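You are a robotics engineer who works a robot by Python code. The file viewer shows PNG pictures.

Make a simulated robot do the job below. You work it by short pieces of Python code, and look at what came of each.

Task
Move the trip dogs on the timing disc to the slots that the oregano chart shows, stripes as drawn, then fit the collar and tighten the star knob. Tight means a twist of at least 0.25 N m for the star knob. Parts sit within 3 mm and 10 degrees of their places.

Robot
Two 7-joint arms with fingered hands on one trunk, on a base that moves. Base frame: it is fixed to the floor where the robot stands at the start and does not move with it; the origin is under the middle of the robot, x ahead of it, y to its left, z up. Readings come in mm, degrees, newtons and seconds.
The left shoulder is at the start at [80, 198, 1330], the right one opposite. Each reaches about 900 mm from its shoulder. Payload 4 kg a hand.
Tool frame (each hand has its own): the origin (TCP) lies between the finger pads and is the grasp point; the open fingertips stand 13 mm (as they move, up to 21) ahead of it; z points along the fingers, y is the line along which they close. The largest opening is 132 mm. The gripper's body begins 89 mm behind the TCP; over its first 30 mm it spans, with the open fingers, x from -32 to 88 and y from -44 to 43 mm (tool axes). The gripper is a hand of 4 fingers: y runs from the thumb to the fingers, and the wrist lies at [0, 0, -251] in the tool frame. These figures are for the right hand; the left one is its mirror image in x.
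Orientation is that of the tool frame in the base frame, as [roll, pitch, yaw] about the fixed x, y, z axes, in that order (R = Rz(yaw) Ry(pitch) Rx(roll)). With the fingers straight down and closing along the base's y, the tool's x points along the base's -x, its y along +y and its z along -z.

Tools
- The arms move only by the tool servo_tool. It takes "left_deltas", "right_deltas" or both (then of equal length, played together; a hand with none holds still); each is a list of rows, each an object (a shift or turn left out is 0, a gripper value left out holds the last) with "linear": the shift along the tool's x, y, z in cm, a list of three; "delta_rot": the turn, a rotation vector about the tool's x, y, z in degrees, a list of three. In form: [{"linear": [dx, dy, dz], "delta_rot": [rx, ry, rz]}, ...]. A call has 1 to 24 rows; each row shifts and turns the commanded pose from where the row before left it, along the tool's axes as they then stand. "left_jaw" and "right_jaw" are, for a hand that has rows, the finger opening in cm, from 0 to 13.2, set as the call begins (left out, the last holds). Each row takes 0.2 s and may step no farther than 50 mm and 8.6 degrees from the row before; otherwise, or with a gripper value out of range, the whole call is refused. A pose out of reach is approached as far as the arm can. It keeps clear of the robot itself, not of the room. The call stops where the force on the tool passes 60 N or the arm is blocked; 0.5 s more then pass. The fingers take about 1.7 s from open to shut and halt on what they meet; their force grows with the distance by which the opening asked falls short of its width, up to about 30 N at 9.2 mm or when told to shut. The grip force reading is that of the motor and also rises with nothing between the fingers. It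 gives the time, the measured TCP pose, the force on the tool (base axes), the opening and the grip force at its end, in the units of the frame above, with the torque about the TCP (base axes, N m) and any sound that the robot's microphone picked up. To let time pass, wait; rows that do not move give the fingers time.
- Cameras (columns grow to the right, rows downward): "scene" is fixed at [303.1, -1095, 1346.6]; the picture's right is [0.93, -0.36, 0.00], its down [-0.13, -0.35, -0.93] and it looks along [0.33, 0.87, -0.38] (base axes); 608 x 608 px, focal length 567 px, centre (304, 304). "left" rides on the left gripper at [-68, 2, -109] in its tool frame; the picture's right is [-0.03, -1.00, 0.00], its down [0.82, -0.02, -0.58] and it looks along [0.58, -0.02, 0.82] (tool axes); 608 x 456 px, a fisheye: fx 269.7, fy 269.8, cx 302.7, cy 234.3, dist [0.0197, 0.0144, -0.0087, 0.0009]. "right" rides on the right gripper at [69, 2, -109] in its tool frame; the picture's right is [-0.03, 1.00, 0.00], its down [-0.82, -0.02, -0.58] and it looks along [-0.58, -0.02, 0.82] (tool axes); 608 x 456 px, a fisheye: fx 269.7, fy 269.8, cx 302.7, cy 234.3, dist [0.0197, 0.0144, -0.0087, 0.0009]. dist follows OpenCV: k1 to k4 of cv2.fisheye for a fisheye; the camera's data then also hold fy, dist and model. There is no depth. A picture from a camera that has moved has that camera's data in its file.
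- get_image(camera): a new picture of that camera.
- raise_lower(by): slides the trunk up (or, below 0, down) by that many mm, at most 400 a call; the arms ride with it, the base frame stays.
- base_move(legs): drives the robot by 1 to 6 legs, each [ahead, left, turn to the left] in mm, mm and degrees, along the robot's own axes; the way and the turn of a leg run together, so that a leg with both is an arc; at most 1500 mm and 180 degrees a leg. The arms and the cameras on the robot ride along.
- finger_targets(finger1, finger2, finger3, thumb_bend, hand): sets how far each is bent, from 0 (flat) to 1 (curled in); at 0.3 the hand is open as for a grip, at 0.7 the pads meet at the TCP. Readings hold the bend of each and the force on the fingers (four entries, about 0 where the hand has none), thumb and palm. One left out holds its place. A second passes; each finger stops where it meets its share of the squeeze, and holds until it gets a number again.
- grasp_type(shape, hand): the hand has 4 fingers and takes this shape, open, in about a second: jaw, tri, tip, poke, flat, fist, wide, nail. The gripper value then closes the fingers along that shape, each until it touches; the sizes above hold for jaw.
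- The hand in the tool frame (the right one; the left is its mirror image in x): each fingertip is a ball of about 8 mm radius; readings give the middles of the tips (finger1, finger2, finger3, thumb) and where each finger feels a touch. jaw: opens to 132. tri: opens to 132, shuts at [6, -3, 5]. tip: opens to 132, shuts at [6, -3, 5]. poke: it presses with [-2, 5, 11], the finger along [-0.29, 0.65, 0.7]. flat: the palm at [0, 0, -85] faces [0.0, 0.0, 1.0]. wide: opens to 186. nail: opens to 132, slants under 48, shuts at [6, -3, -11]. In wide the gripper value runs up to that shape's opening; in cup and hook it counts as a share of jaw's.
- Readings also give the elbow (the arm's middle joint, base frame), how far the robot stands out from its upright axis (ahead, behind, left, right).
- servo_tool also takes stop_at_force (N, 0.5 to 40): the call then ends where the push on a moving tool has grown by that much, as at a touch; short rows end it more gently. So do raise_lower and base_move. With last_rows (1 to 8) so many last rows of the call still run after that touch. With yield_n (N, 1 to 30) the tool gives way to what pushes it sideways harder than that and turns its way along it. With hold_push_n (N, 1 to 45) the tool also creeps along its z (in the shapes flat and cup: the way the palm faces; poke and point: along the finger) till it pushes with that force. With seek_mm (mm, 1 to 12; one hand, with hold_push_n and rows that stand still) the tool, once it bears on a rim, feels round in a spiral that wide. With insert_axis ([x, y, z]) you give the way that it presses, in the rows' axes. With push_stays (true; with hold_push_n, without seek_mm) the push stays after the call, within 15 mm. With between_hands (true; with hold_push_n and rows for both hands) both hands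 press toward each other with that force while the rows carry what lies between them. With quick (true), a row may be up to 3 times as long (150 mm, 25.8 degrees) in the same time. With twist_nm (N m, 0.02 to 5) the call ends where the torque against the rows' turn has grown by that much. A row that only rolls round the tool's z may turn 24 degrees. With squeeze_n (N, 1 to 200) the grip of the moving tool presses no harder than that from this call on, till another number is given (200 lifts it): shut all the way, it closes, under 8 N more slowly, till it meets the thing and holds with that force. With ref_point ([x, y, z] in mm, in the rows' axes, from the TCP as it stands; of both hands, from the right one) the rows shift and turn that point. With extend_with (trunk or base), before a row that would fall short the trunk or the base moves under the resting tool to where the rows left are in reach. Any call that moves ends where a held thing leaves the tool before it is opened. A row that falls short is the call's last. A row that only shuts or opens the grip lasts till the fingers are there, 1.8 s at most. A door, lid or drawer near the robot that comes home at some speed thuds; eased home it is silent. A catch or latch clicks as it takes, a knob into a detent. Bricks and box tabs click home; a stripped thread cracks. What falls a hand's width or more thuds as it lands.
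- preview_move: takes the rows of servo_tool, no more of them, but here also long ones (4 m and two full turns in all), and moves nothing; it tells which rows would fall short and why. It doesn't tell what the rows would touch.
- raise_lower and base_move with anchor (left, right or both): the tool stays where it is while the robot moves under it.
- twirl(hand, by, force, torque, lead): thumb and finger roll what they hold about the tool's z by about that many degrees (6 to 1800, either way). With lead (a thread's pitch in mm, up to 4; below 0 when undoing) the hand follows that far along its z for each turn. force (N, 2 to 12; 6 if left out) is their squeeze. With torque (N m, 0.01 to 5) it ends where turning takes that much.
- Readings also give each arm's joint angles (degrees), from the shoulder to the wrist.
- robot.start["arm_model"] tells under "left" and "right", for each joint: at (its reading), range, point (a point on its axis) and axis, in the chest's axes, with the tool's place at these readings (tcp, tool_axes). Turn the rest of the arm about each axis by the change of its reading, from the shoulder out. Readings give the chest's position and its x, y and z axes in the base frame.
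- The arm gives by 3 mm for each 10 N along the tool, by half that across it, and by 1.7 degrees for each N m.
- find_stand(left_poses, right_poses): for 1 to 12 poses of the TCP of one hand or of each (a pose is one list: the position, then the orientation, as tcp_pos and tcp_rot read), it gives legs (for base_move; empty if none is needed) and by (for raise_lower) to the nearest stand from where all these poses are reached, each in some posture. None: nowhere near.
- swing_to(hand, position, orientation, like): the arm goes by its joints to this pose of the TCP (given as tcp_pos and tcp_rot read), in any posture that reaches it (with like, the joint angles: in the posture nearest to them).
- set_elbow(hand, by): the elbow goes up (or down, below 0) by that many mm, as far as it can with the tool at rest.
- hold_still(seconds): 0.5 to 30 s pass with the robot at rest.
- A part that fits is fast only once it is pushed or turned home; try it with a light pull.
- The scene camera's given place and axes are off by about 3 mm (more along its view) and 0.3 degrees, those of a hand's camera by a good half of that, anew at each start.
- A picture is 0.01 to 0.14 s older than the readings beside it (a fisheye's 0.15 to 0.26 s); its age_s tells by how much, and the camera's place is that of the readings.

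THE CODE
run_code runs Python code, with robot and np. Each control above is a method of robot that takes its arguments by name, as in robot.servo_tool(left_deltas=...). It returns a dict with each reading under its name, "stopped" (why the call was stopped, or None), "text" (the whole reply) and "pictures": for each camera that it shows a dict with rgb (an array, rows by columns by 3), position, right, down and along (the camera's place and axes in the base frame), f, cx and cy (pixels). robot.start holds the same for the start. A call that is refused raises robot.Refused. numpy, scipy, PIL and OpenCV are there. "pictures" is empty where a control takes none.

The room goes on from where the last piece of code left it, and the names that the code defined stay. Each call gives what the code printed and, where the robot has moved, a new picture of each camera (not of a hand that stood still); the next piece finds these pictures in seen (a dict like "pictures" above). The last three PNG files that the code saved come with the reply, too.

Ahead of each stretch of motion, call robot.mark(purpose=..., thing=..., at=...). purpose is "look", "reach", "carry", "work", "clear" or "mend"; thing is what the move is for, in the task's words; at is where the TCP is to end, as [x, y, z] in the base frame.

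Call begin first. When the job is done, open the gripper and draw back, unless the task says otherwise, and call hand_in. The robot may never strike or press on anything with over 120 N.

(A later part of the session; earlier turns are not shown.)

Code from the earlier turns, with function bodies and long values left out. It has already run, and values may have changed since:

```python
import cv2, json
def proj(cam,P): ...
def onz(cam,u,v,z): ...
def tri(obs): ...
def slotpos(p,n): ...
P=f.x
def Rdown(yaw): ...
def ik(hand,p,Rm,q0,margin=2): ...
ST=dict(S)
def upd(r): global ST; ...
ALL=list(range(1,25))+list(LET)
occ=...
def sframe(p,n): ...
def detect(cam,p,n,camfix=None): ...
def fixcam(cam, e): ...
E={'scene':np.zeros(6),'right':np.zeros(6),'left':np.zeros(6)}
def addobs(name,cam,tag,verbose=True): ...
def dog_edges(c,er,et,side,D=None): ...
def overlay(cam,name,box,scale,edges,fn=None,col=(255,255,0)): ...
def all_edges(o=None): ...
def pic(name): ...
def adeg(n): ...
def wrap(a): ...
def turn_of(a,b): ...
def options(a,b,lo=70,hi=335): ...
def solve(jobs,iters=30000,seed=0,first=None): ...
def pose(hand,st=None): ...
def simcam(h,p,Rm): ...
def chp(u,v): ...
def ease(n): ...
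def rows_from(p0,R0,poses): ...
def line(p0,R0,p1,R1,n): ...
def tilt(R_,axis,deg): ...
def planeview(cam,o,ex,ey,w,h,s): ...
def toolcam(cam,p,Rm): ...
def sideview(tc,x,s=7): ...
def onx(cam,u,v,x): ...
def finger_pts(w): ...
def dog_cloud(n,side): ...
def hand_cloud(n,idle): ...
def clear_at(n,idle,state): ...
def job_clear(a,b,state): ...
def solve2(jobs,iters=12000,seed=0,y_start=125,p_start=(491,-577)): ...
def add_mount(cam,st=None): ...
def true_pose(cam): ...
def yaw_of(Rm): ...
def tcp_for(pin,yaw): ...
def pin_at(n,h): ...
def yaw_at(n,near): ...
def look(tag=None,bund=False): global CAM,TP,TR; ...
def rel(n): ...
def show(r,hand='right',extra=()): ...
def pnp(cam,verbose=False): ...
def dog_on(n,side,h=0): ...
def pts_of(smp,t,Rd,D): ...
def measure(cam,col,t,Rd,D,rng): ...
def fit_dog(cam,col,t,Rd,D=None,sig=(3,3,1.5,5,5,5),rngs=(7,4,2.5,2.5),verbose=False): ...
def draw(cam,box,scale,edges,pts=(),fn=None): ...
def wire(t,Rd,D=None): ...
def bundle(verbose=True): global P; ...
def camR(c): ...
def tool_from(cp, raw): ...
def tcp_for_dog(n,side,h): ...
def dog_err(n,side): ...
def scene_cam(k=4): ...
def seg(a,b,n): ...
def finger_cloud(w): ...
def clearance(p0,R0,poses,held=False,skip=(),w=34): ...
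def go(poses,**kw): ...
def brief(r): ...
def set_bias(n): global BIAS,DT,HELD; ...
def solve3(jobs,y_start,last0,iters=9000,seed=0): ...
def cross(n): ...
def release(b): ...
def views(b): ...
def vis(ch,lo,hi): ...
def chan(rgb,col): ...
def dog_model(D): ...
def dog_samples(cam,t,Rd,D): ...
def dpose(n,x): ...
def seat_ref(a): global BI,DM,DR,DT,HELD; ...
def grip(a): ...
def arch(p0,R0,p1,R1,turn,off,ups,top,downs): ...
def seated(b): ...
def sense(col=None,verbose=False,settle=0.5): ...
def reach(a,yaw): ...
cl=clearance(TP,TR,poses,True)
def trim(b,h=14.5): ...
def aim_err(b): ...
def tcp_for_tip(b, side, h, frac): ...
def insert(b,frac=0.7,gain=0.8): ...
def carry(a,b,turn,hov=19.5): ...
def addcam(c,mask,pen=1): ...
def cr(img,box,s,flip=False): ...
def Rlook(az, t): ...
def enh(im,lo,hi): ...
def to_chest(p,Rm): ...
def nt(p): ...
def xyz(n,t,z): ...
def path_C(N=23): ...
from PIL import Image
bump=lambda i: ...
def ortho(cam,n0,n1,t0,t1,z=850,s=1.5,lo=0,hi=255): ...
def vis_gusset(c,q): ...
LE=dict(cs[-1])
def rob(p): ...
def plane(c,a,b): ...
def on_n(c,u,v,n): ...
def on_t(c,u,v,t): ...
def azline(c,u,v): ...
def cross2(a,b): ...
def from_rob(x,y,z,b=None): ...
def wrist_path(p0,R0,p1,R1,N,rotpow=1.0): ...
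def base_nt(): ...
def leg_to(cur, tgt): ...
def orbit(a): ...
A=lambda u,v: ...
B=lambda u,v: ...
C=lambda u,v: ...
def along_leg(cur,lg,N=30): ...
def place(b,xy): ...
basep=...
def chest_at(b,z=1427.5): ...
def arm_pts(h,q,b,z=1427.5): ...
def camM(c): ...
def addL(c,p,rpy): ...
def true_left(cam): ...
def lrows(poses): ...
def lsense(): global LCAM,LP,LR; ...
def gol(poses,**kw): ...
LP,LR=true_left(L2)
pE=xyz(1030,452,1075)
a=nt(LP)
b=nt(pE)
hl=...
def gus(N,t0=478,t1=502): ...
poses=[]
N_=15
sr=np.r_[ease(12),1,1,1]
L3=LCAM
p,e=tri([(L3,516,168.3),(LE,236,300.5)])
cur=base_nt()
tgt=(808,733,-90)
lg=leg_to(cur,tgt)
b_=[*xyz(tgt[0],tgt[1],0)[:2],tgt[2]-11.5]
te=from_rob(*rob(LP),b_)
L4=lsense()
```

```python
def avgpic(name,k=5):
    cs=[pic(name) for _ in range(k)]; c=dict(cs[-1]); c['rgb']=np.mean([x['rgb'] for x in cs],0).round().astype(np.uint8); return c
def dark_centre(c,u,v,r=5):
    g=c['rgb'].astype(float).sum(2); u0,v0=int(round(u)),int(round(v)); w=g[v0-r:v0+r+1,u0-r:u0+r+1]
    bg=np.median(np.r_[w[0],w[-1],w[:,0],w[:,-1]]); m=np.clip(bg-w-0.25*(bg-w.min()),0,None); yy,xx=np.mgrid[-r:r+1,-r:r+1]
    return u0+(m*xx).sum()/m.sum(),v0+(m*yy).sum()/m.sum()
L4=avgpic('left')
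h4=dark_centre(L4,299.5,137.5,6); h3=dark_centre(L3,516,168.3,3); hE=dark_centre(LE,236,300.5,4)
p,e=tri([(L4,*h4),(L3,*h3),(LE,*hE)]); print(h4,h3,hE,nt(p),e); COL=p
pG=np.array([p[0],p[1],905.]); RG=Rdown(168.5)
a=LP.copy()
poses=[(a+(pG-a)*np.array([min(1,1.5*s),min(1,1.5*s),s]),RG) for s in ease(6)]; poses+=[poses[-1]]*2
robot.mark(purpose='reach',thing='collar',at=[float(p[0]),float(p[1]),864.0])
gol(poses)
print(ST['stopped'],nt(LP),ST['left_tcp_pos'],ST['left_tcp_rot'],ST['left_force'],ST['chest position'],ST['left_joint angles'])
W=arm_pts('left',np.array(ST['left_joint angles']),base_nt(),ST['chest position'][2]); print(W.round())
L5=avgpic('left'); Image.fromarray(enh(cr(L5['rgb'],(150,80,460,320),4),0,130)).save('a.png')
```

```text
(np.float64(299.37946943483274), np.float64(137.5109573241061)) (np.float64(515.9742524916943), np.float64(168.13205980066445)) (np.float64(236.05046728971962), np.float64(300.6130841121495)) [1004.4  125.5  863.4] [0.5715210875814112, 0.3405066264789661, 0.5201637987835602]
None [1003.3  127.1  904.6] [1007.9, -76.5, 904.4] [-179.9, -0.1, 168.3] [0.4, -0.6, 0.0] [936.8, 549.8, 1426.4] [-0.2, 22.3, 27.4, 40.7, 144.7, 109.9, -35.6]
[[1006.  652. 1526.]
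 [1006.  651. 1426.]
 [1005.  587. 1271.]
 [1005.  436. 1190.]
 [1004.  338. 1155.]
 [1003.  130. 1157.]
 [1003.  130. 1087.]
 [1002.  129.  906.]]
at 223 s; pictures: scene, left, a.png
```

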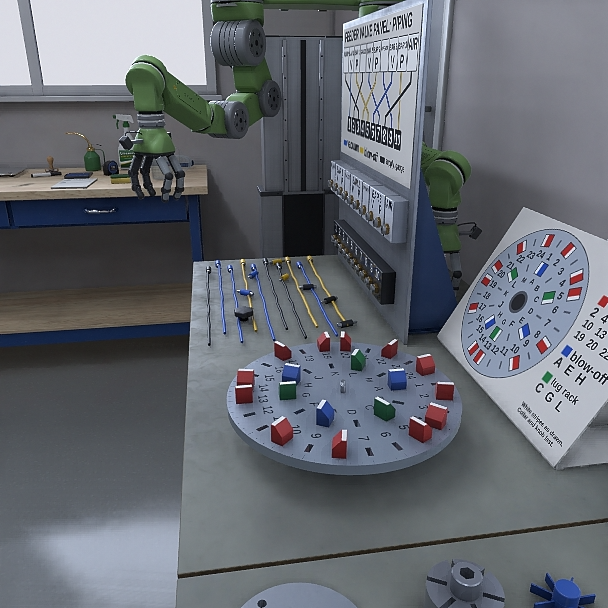

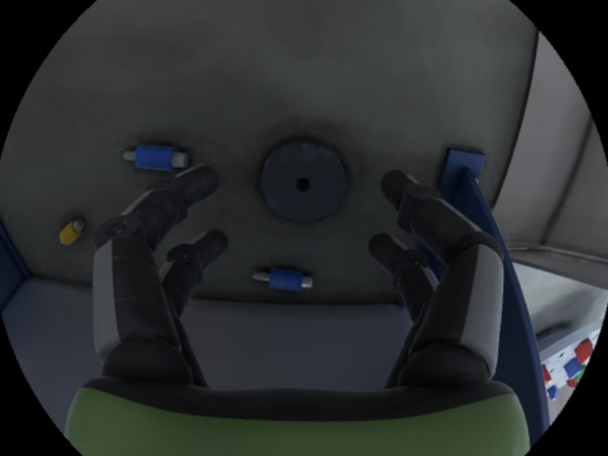

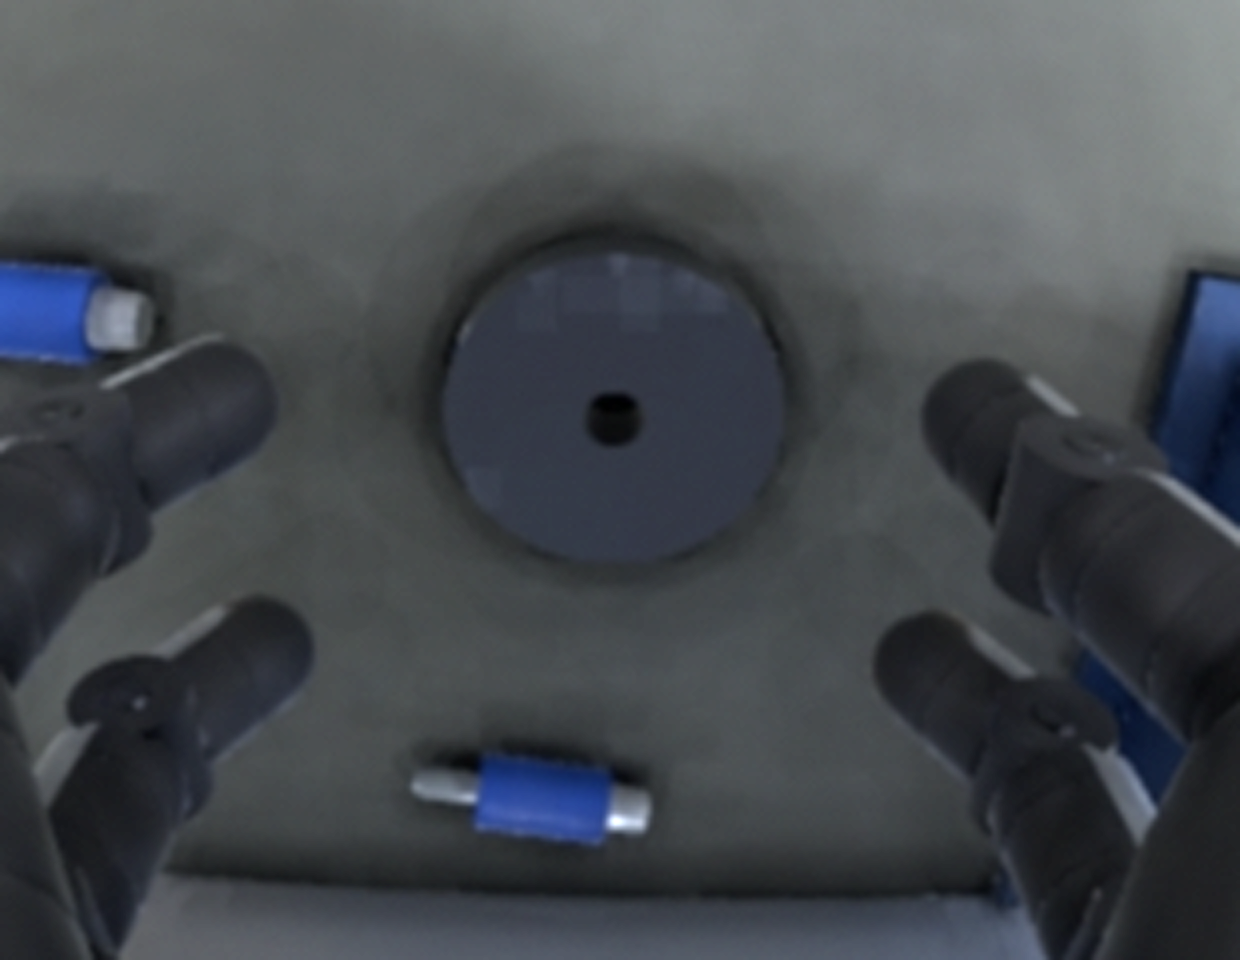

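```python
from scipy.ndimage import map_coordinates
from scipy.optimize import least_squares
def edge_pts(c,u,v,r0,r1,angs,sign=None,chan=None):
    g=c['rgb'].astype(float); out=[]
    g=g.sum(2) if chan is None else g@np.array(chan,float)
    g=cv2.GaussianBlur(g,(0,0),0.7)
    for a in np.radians(angs):
        rr=np.arange(r0,r1,0.1); pr=map_coordinates(g,[v+rr*np.sin(a),u+rr*np.cos(a)],order=3); d=np.gradient(pr)
        k=np.argmax(np.abs(d) if sign is None else sign*d); out.append((u+rr[k]*np.cos(a),v+rr[k]*np.sin(a)))
    return np.array(out)
def fit_circ(c,uv,z):
    W=np.array([onz(c,*q,z) for q in uv])
    f=least_squares(lambda x:np.hypot(W[:,0]-x[0],W[:,1]-x[1])-x[2],[*W[:,:2].mean(0),10],loss='soft_l1',f_scale=.2)
    return f.x,np.std(f.fun)
hp5=edge_pts(L5,303,184.5,3,11,range(0,360,15),1); h5=hp5.mean(0)
p,e=tri([(L4,*h4),(L3,*h3),(L5,*h5)]); print(h5,nt(p),e)
op=edge_pts(L5,303,182,34,48,range(0,360,8),-1,(0,-1,1))
for z in (860,862,864):
    x,s_=fit_circ(L5,op,z); y,s2=fit_circ(L5,hp5,z); print(z,nt(np.r_[x[:2],z]),round(x[2],2),round(s_,2),'hole',nt(np.r_[y[:2],z]),round(y[2],2))
tips=np.array(ST['left_fingertips']); print(tips)
uv=proj(L5,LP+tips@LR.T); print(uv)
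im=enh(cr(L5['rgb'],(150,80,460,320),4),0,130).copy()
for q,tp in zip(uv,tips):
    rad=8*269.7/np.linalg.norm(LP+LR@tp-L5['position'])
    cv2.circle(im,tuple(((q-[150,80]+.5)*4).round().astype(int).tolist()),int(rad*4),(255,255,0),1,cv2.LINE_AA)
for q in np.vstack([op,hp5]): cv2.circle(im,tuple(((q-[150,80]+.5)*4).round().astype(int).tolist()),1,(255,0,0),-1)
Image.fromarray(im).save('a.png')
```

```text
[303.  184.5] [1004.3  125.9  863.6] [0.9717165108292526, 0.3853424244085662, 1.035464414379244]
860 [1002.2  126.7  860. ] 26.67 0.36 hole [1002.1  126.8  860. ] 4.47
862 [1003.1  126.8  862. ] 26.32 0.35 hole [1003.   126.8  862. ] 4.41
864 [1004.   126.8  864. ] 25.97 0.35 hole [1003.9  126.8  864. ] 4.35
[[-17.5  46.    4.7]
 [ 17.6  46.4   4.5]
 [ 18.1 -46.    5.7]
 [-18.1 -46.3   5.7]]
[[206.8 183.8]
 [216.4 243. ]
 [384.8 245.8]
 [399.2 186.3]]
at 223 s; pictures: a.png
```

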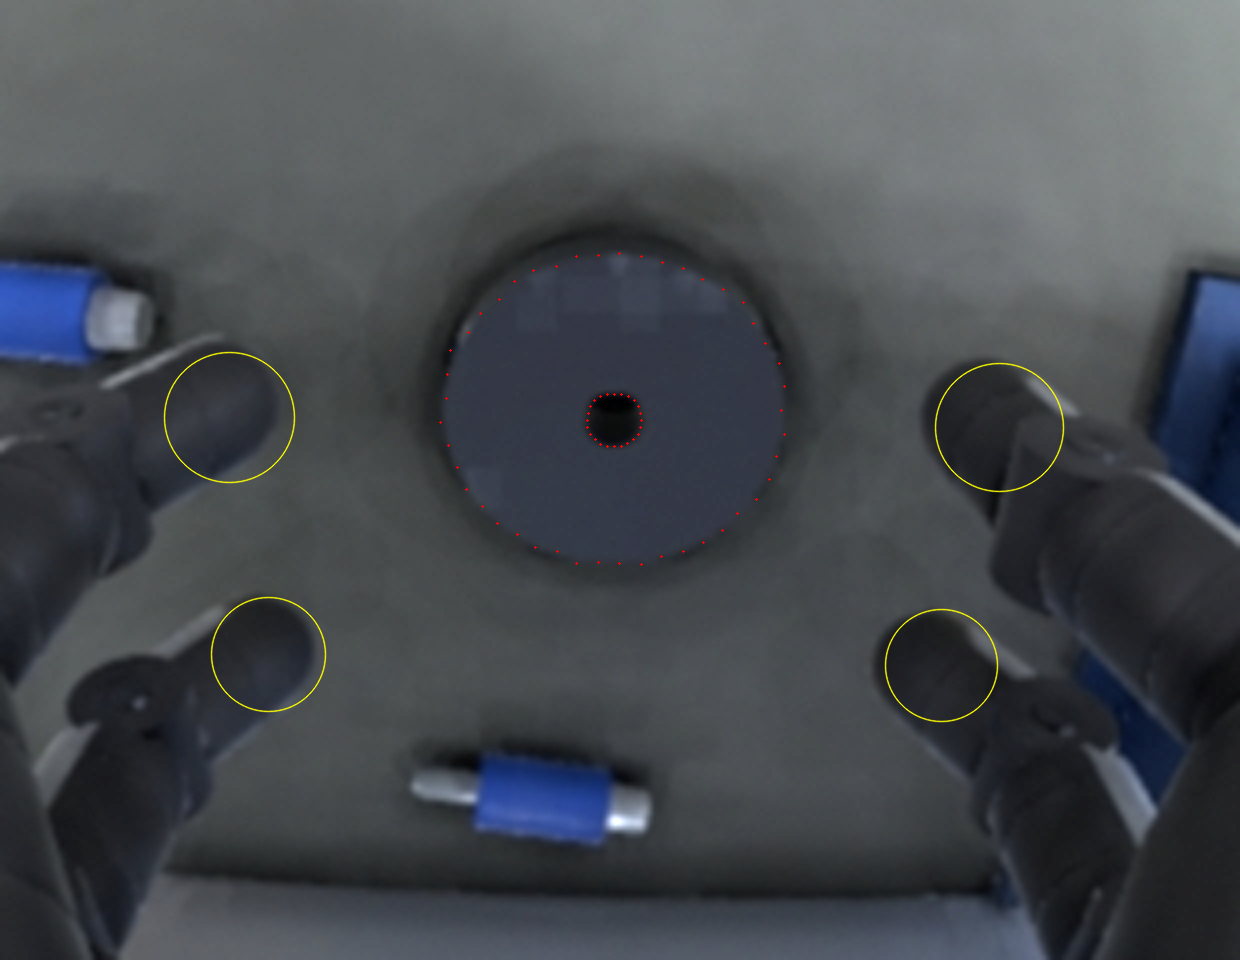

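```python
PINL=np.array([-0.6,1.5,0.])
cc=xyz(1003.8,126.8,864.5); pG=cc-RG@PINL
a=LP.copy(); poses=[(a+(pG-a)*np.array([min(1,2*s),min(1,2*s),s]),RG) for s in (0.25,0.55,0.8,0.93,1.0)]
gol(poses,stop_at_force=4)
print(ST['stopped'],nt(LP),ST['left_tcp_pos'],ST['left_force'],ST['left_finger forces'])
L6=avgpic('left'); Image.fromarray(enh(cr(L6['rgb'],(150,80,460,320),4),0,130)).save('a.png')
```

```text
None [1004.   123.7  865.7] [1009.5, -79.9, 864.9] [0.9, -0.1, 1.2] [0.0, 1.1, 0.8, 0.1, 0.1, 0.0]
at 225 s; pictures: scene, left, a.png
```

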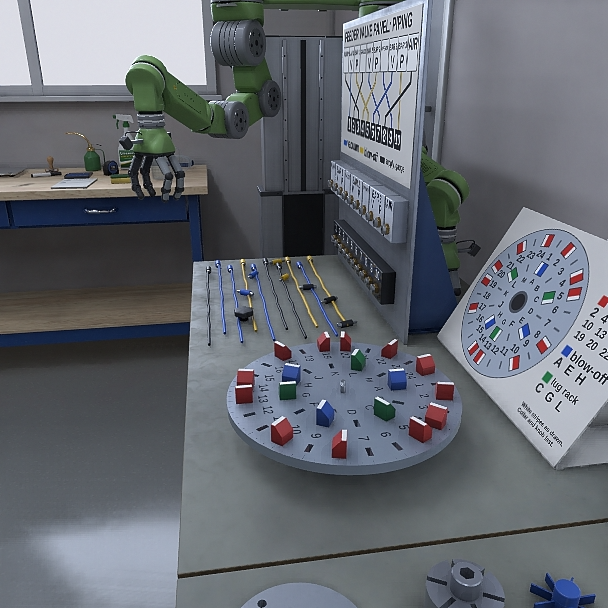

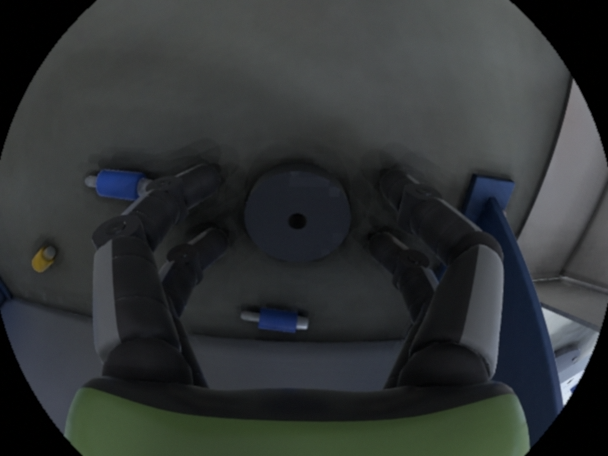

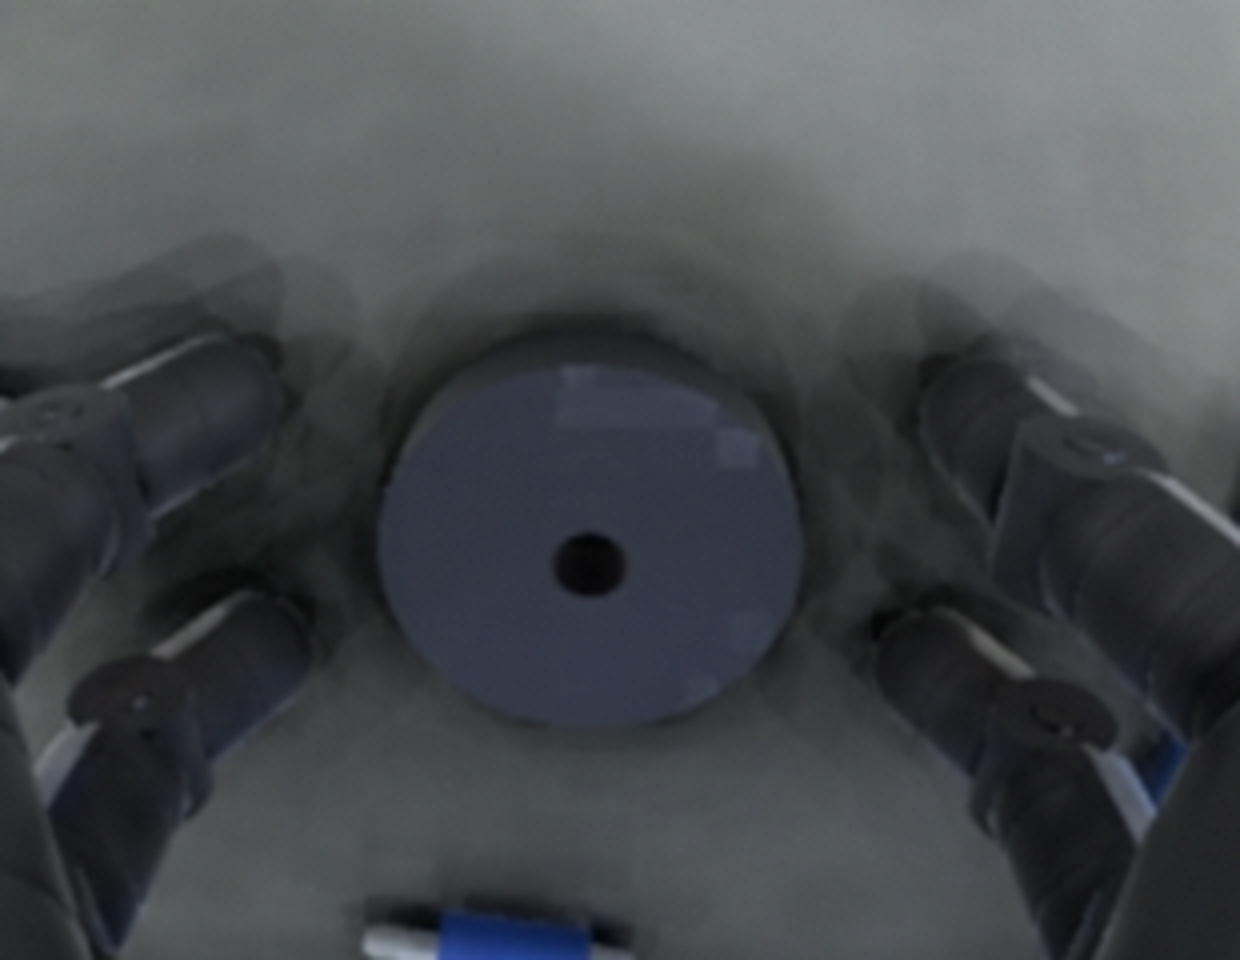

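```python
upd(robot.servo_tool(left_deltas=[{'linear':[0,0,0]}],left_jaw=0,squeeze_n=14))
print(ST['text'])
lsense(); L7=avgpic('left'); Image.fromarray(enh(cr(L7['rgb'],(150,80,460,320),4),0,130)).save('a.png')
```

```text
t: 227.0
left_tcp_pos: [1009.1, -80.0, 864.6]
left_tcp_rot: [180.0, 0.2, 168.8]
left_force: [-0.3, 0.0, 1.8]
left_mean force: [0.14, 0.07, 2.33]
left_ft_torque: [0.03, 0.03, -0.03]
left_width: 31.4
left_grasp_force: 14.1
left_shape: jaw
left_bend: [0.61, 0.59, 0.6, 0.61]
left_finger forces: [8.9, 10.1, 8.0, 0.1, 9.2, 0.0]
left_fingertips: [[-17.6, 24.4, 5.0], [18.1, 26.0, 5.2], [17.8, -24.0, 4.6], [-19.2, -20.3, 4.1]]
left_touch: [[-14.4, 19.3, 4.4], [16.4, 21.9, 6.7], [15.1, -19.6, 5.2], [-14.7, -17.1, 4.9]]
left_joint angles: [-0.3, 27.6, 19.1, 36.5, 149.0, 99.9, -30.3]
left_elbow: [1066.4, 218.3, 1190.2]
right_tcp_pos: [455.4, 270.7, 1090.1]
right_tcp_rot: [-179.9, 0.0, -142.1]
right_force: [0.0, 0.3, 0.2]
right_mean force: [0.03, -0.09, -0.1]
right_ft_torque: [0.0, -0.03, -0.01]
right_width: 60.1
right_grasp_force: 0.0
right_shape: tip
right_bend: [0.52, 0.52, 0.52, 0.52]
right_finger forces: [0.1, 0.0, 0.0, 0.0, 0.1, 0.0]
right_fingertips: [[18.2, 37.7, 5.0], [-17.5, 37.8, 5.0], [-18.0, -38.0, 5.0], [18.6, -37.5, 5.8]]
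right_joint angles: [37.2, -33.0, 94.7, 54.8, 111.6, 157.8, -155.1]
right_elbow: [670.7, 466.3, 1236.9]
left joints allow a turn about the tool's z of: [140.0, -200.0]
trunk travel left (down, up): [-834.0, 5.0]
robot x, y, heading: [936.4, 553.9, -101.6]
stands out: [668.0, 275.0, 290.0, 489.0]
chest position: [936.7, 549.4, 1426.3]
chest axes: [[-0.1986, -0.9801, -0.0022], [0.9801, -0.1986, 0.0005], [-0.0009, -0.0021, 1.0]]
stops so far: 1
at 227 s; pictures: scene, left, a.png
```

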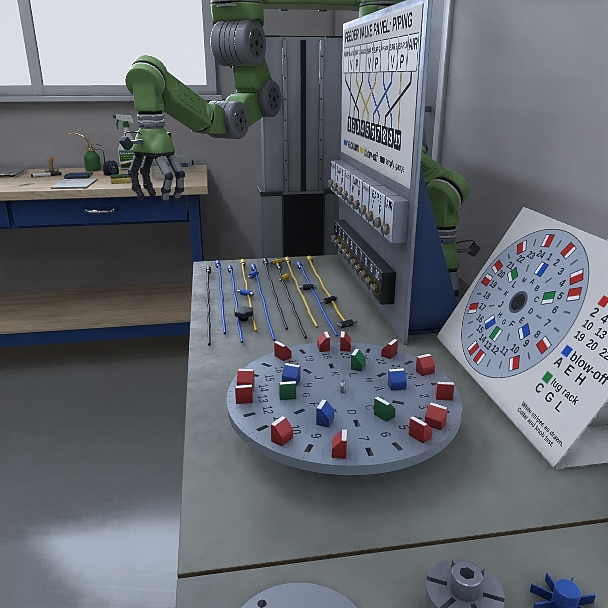

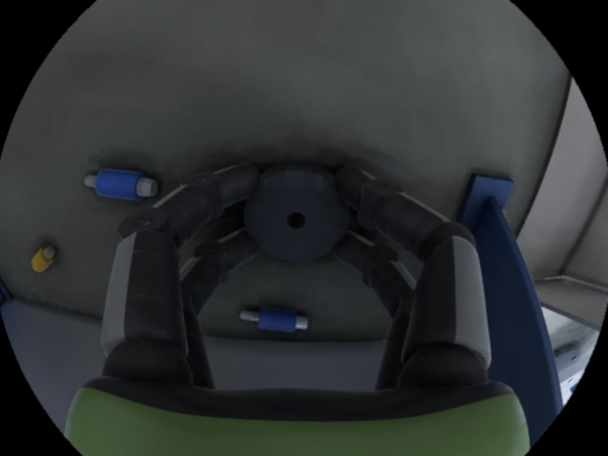

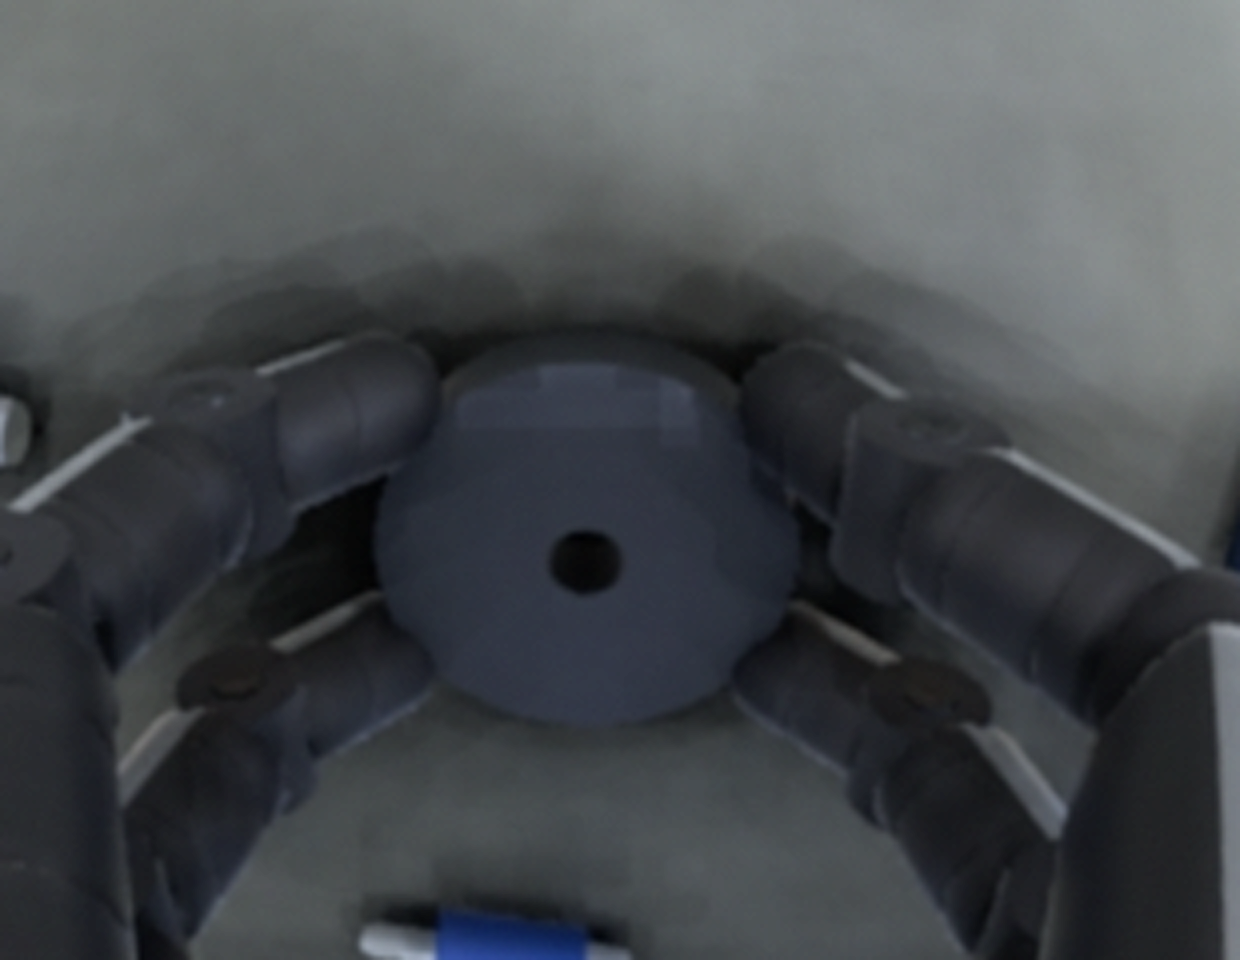

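```python
a=nt(LP); b=np.array([1025,325,1075.])
pts=[a+[0,0,6],a+[0,0,20],a+[1,2,48],a+[4,12,86],a+[8,32,122],a+[12,62,153],a+[16,98,178],a+[19,135,196],a+[20,170,205],a+[21,193,208.5],b]
poses=[(xyz(*q),RG) for q in pts]
robot.mark(purpose='carry',thing='collar',at=[float(v) for v in poses[-1][0]])
gol(poses)
print(ST['stopped'],nt(LP),ST['left_force'],ST['left_width'],ST['left_finger forces'],ST['left_joint angles'],ST['stands out'])
print(arm_pts('left',np.array(ST['left_joint angles']),base_nt(),ST['chest position'][2]).round())
L8=avgpic('left'); Image.fromarray(enh(cr(L8['rgb'],(150,80,460,320),4),0,130)).save('a.png')
for bb in [(135,-240,-15),(160,-230,-15)]:
    c,Rc=chest_at(bb); q=np.array(ST['left_joint angles'])
    for g in [(687,-304,1000),(687,-304,930),(630,-90,1000),(571,126,960),(571,126,872)]:
        q,err=ik('left',Rc.T@(xyz(*g)-c),Rc.T@Rdown(243.5),q); print(bb,g,q,round(err,1))
```

```text
None [1028.   327.1 1076. ] [-0.5, -1.4, -1.2] 30.6 [14.1, 13.7, 12.9, 0.0, 13.6, 0.0] [3.8, -43.4, 90.9, 69.5, 109.7, 159.6, -74.2] [464.0, 275.0, 313.0, 488.0]
[[1006.  652. 1530.]
 [1006.  651. 1430.]
 [ 998.  766. 1308.]
 [1008.  618. 1221.]
 [1015.  515. 1234.]
 [1027.  331. 1328.]
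 [1027.  331. 1258.]
 [1027.  330. 1077.]]
(135, -240, -15) (687, -304, 1000) [-14.    7.6  49.6  48.9 129.7 134.9 -36.3] 0.0
(135, -240, -15) (687, -304, 930) [-14.    9.9  38.7  48.5 139.  120.1 -27. ] 0.0
(135, -240, -15) (630, -90, 1000) [ 11.6 -27.8  74.   62.2 126.6 139.1 -65. ] 0.0
(135, -240, -15) (571, 126, 960) [ 47.2 -29.   71.9  59.3 134.2 128.  -92.9] 0.0
(135, -240, -15) (571, 126, 872) [ 47.2 -23.1  57.9  55.9 144.1 110.5 -83. ] 0.0
(160, -230, -15) (687, -304, 1000) [-16.5   3.1  52.3  52.  128.1 137.2 -35.4] 0.0
(160, -230, -15) (687, -304, 930) [-16.5   5.3  41.2  52.  137.8 122.2 -25.6] 0.0
(160, -230, -15) (630, -90, 1000) [  9.7 -33.9  75.3  67.5 125.9 140.1 -63.8] 0.0
(160, -230, -15) (571, 126, 960) [ 48.  -35.8  73.5  64.8 133.9 128.5 -94. ] 0.0
(160, -230, -15) (571, 126, 872) [ 48.  -29.4  59.5  60.8 143.9 110.9 -84. ] 0.0
at 230 s; pictures: scene, left, a.png
```

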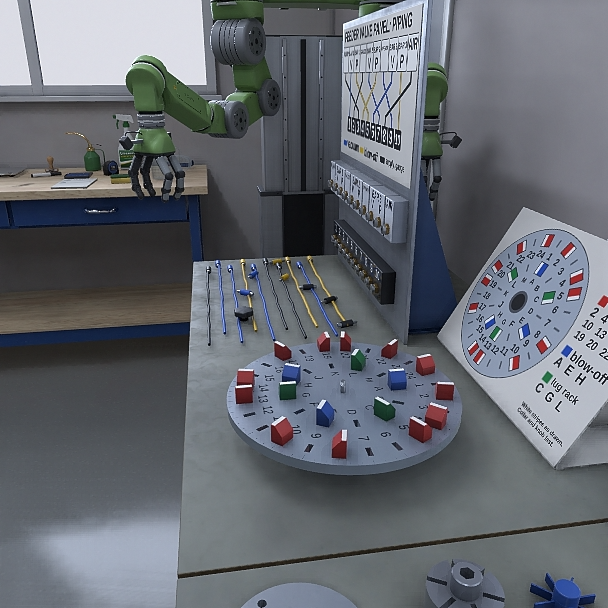

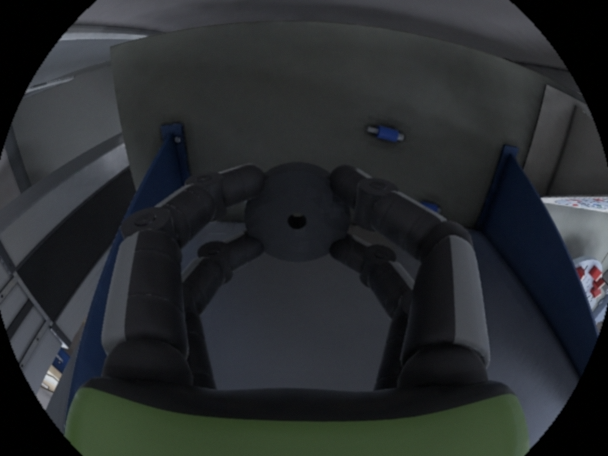

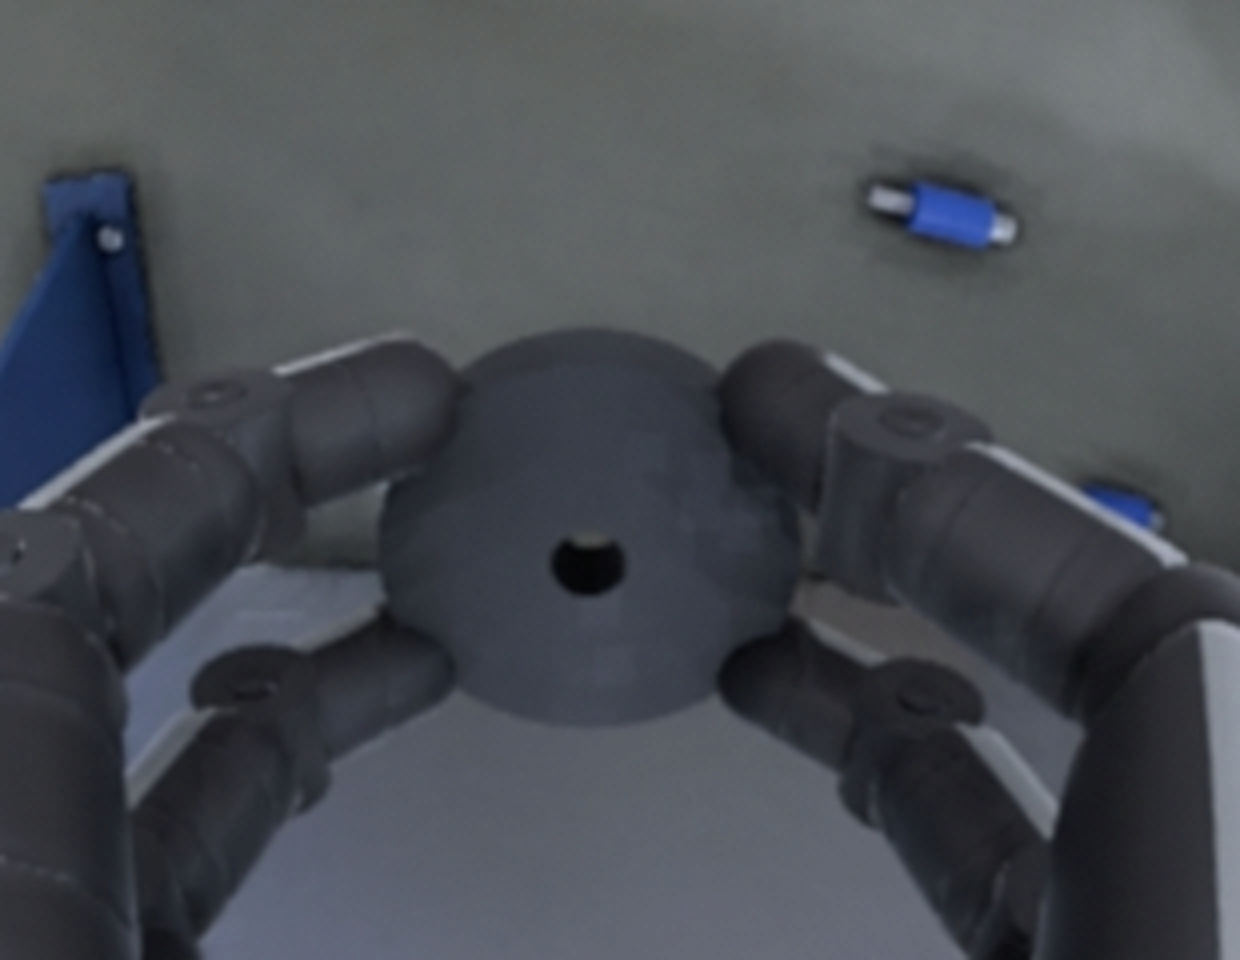

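```python
print(ST['left_fingertips'],ST['left_touch'],ST['left_bend'],ST['left_grasp_force'])
def collar_in_tool(c,p0,R0):
    hp_=edge_pts(c,297,221,4,13,range(20,161,14),1)
    hp2=edge_pts(c,297,221,4,13,[180,195,345,0],1)
    op_=np.vstack([edge_pts(c,297,215,40,52,range(60,121,6)),edge_pts(c,297,215,46,58,[176,180,184,-4,0,4])])
    return np.vstack([hp_,hp2]).mean(0),op_[:11,1].max(),op_[11:14,0].mean(),op_[14:,0].mean()
for c in (L6,L7,L8): print(collar_in_tool(c,LP,LR))
cur=base_nt(); bx,by,bh=ST['robot x, y, heading']
Rr=660; cen=np.array([806,392.])
way=[orbit(90),orbit(15),(130,-235,-15)]; way[0]=(806,way[0][1],-90)
legs=[]; c_=cur
for w in way: legs.append(leg_to(c_,w)); c_=w
print(way,legs)
HL=np.array([rob(w) for w in LP+hl@LR.T]); pr,Rr_=pose('right'); HR=np.array([rob(w) for w in pr+(hl*[-1,1,1])@Rr_.T])
c_=cur; res=dict(panel=1e9,leg=1e9,gus=1e9,handle=1e9,rearleg=1e9,nmax=0,tmax=0)
for lg,w in zip(legs,way):
    for b in along_leg(c_,lg,80):
        for H3 in (HL,HR):
            H=np.c_[place(b,H3[:,:2]),H3[:,2]]
            res['panel']=min(res['panel'],np.hypot(np.maximum(np.maximum(810-H[:,0],H[:,0]-884),0),np.maximum(np.maximum(H[:,1]-578,-40-H[:,1]),0)).min())
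            Hb=H[H[:,0]>884]
            if len(Hb): res['gus']=min(res['gus'],gus(Hb))
            res['handle']=min(res['handle'],(np.hypot(H[:,0]-1148,H[:,1]-755)-14).min()); res['nmax']=max(res['nmax'],H[:,0].max())
        Bq=place(b,basep+[[-275,145],[-275,-145],[-235,200],[-235,-200],[0,235],[0,-235]]); res['tmax']=max(res['tmax'],Bq[:,1].max())
        res['leg']=min(res['leg'],np.hypot(np.maximum(np.abs(Bq[:,0]-514)-21,0),np.maximum(np.abs(Bq[:,1]-527)-21,0)).min())
        res['rearleg']=min(res['rearleg'],np.hypot(np.maximum(np.abs(Bq[:,0]-1086)-21,0),np.maximum(np.abs(Bq[:,1]-527)-21,0)).min())
    c_=w
print({k:round(v) for k,v in res.items()})
```

```text
[[-17.7, 22.6, 5.2], [17.5, 25.3, 5.9], [17.8, -24.0, 4.6], [-19.2, -20.3, 4.1]] [[-16.1, 18.8, 4.3], [14.8, 21.8, 4.7], [15.8, -19.3, 4.9], [-16.3, -17.7, 4.8]] [0.61, 0.6, 0.61, 0.62] 14.4
(array([297., 225.]), np.float64(266.90000000000015), np.float64(243.91980954910946), np.float64(350.14701951420653))
(array([296.5, 224.7]), np.float64(266.90000000000015), np.float64(243.08753179399687), np.float64(349.3481562907519))
(array([296.8, 224.9]), np.float64(261.5000000000001), np.float64(243.98631381912682), np.float64(349.91409217249657))
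[(806, np.float64(1052.0), -90), (np.float64(168.48895464921486), np.float64(562.8205697676638), -15), (130, -235, -15)] [[-322.5, -1.5, 0.1], [-0.0, -863.9, 75.0], [169.3, -780.6, 0.0]]
{'panel': 65, 'leg': 45, 'gus': 50, 'handle': 69, 'rearleg': 32, 'nmax': 1120, 'tmax': 1338}
at 230 s; pictures: none, as the robot has not moved
```

```python
w=way[-1]; b_=[*xyz(w[0],w[1],0)[:2],w[2]-11.5]; te=from_rob(*rob(LP),b_); print(nt(te))
robot.mark(purpose='carry',thing='collar',at=[float(v) for v in te])
upd(robot.base_move(legs=legs)); lsense()
print(ST['stopped'],base_nt(),nt(LP),ST['left_tcp_rot'],ST['left_force'],ST['left_finger forces'],ST['left_width'],ST['chest position'])
L9=avgpic('left'); Image.fromarray(cr(L9['rgb'],(0,0,608,456),2)).save('a.png')
```

```text
[ 575.6 -125.  1076. ]
None (np.float64(148.1707188964314), np.float64(-237.7320509769659), -14.399999999999999) [ 593.5 -127.1 1075.2] [179.8, 0.1, -115.8] [0.0, 0.0, -2.6] [13.8, 14.8, 14.9, 0.0, 16.4, 0.0] 30.0 [100.6, -266.6, 1430.5]
at 242 s; pictures: scene, right, left, a.png
```

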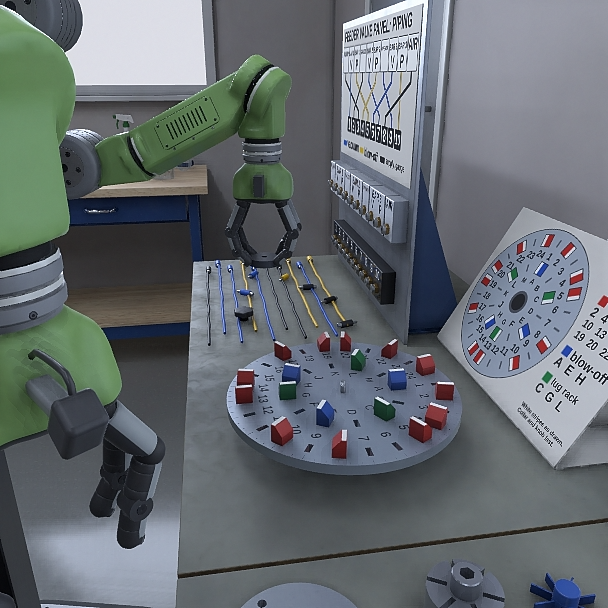

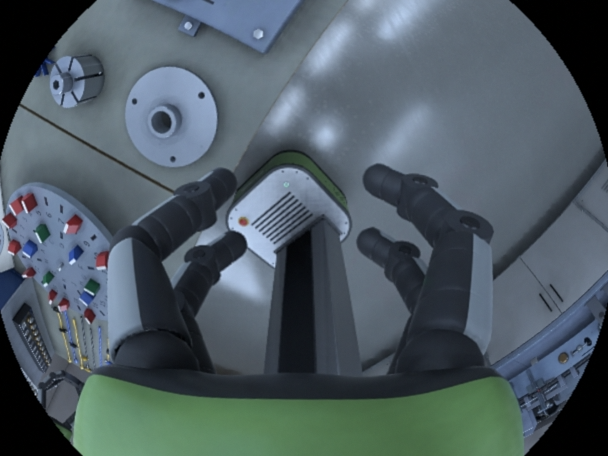

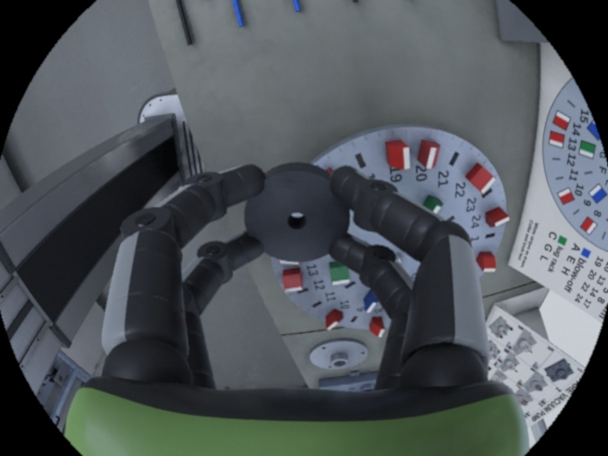

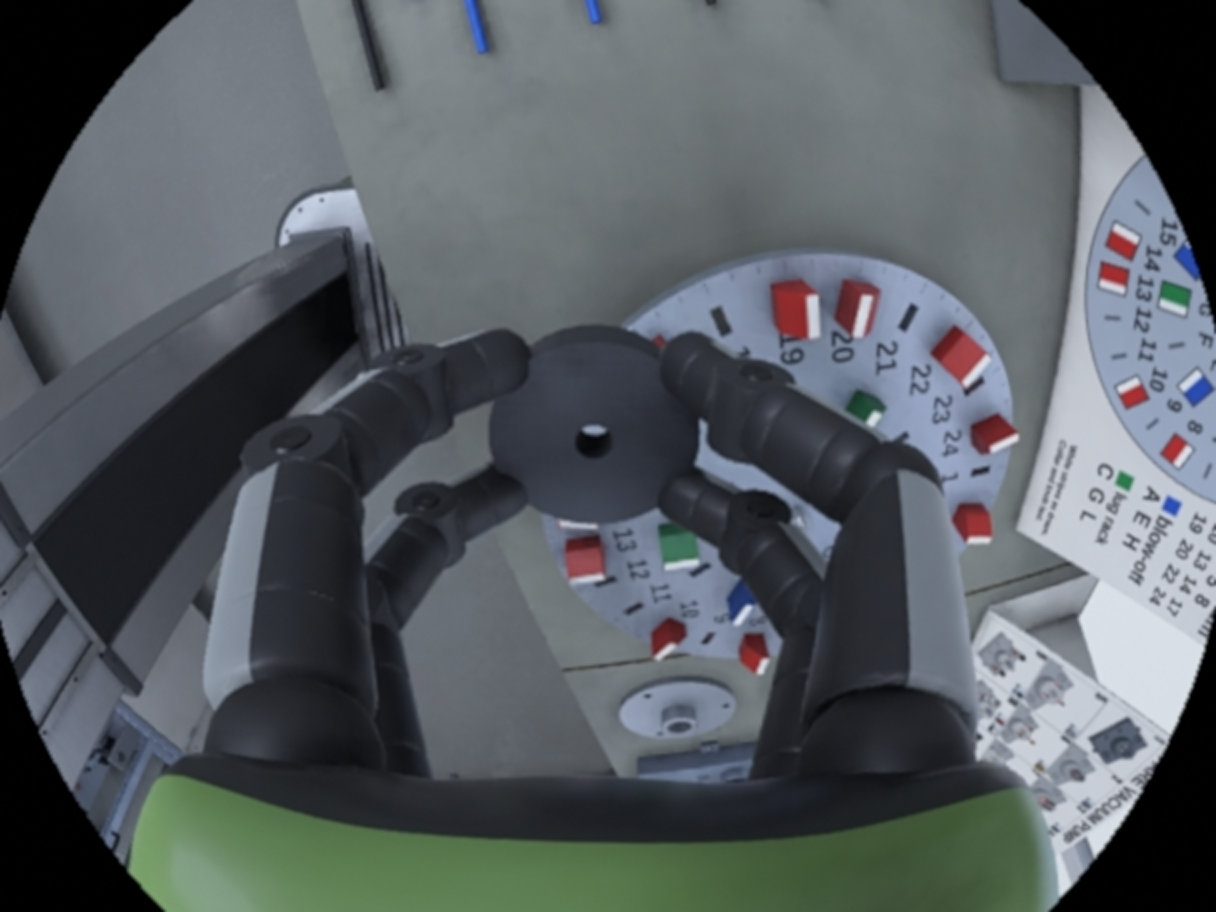

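```python
def pnpL(cam,verbose=True,e0=None):
    cf=fixcam(cam,E['left']); e=np.zeros(6) if e0 is None else e0
    for it in range(3):
        c2=fixcam(cf,e); ob={}
        for n in ALL:
            if n in occ: continue
            d=detect(cam,P,n,c2)
            if d is not None and abs(d[1][2]-17.7)<1.0 and abs(d[1][3]-7.7)<0.9: ob[n]=d[0]
        if not ob: print('no slots'); return cf,{},e
        pts=np.array([slotpos(P,n) for n in ob]); uv=np.array(list(ob.values()))
        f=least_squares(lambda x:np.r_[((proj(fixcam(cf,x),pts)-uv)/0.2).ravel(),x/[1.5,1.5,1.5,.2,.2,.2]],e,loss='soft_l1'); e=f.x
    if verbose:
        with np.printoptions(precision=2): print('pnp',list(ob),'corr',e,'rms %.2f'%(0.2*np.sqrt((f.fun[:-6]**2).mean())))
    return fixcam(cf,e),ob,e
pnpL(L9)
RF=Rdown(244.2)
a=LP.copy(); b=np.array([P[0],P[1],968.])-RF@PINL
poses=[(a+(b-a)*np.array([np.sin(s*np.pi/2),np.sin(s*np.pi/2),0.5*s+0.5*(1-np.cos(s*np.pi/2))]),RF) for s in ease(8)]; poses+=[poses[-1]]*2
robot.mark(purpose='carry',thing='collar',at=[float(b[0]),float(b[1]),929.0])
gol(poses)
print(ST['stopped'],LP,ST['left_tcp_rot'],ST['left_force'],ST['left_finger forces'],ST['left_joint angles'])
L10=avgpic('left'); CL,ob,e=pnpL(L10)
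Image.fromarray(cr(L10['rgb'],(0,0,608,456),2)).save('a.png')
sc=scene_cam(8); Image.fromarray(cr(sc['rgb'],(292,320,392,410),10)).save('b.png')
```

```text
pnp [1, 9, 11, 18, 21] corr [ 0.05 -0.96 -1.15 -0.09  0.01  0.  ] rms 0.09
None [ 614.8 -435.   967.1] [179.9, 0.1, -115.8] [0.1, -0.6, -2.1] [14.2, 14.7, 14.8, 0.1, 16.3, 0.0] [-15.7, 4.8, 46.8, 51.4, 133.4, 129.2, -30.9]
pnp [1, 6, 7, 9, 15, 16, 23, 'D', 'J', 'K', 'M'] corr [-0.43  0.13 -1.87 -0.11  0.08 -0.03] rms 0.19
at 245 s; pictures: scene, left, a.png, b.png
```

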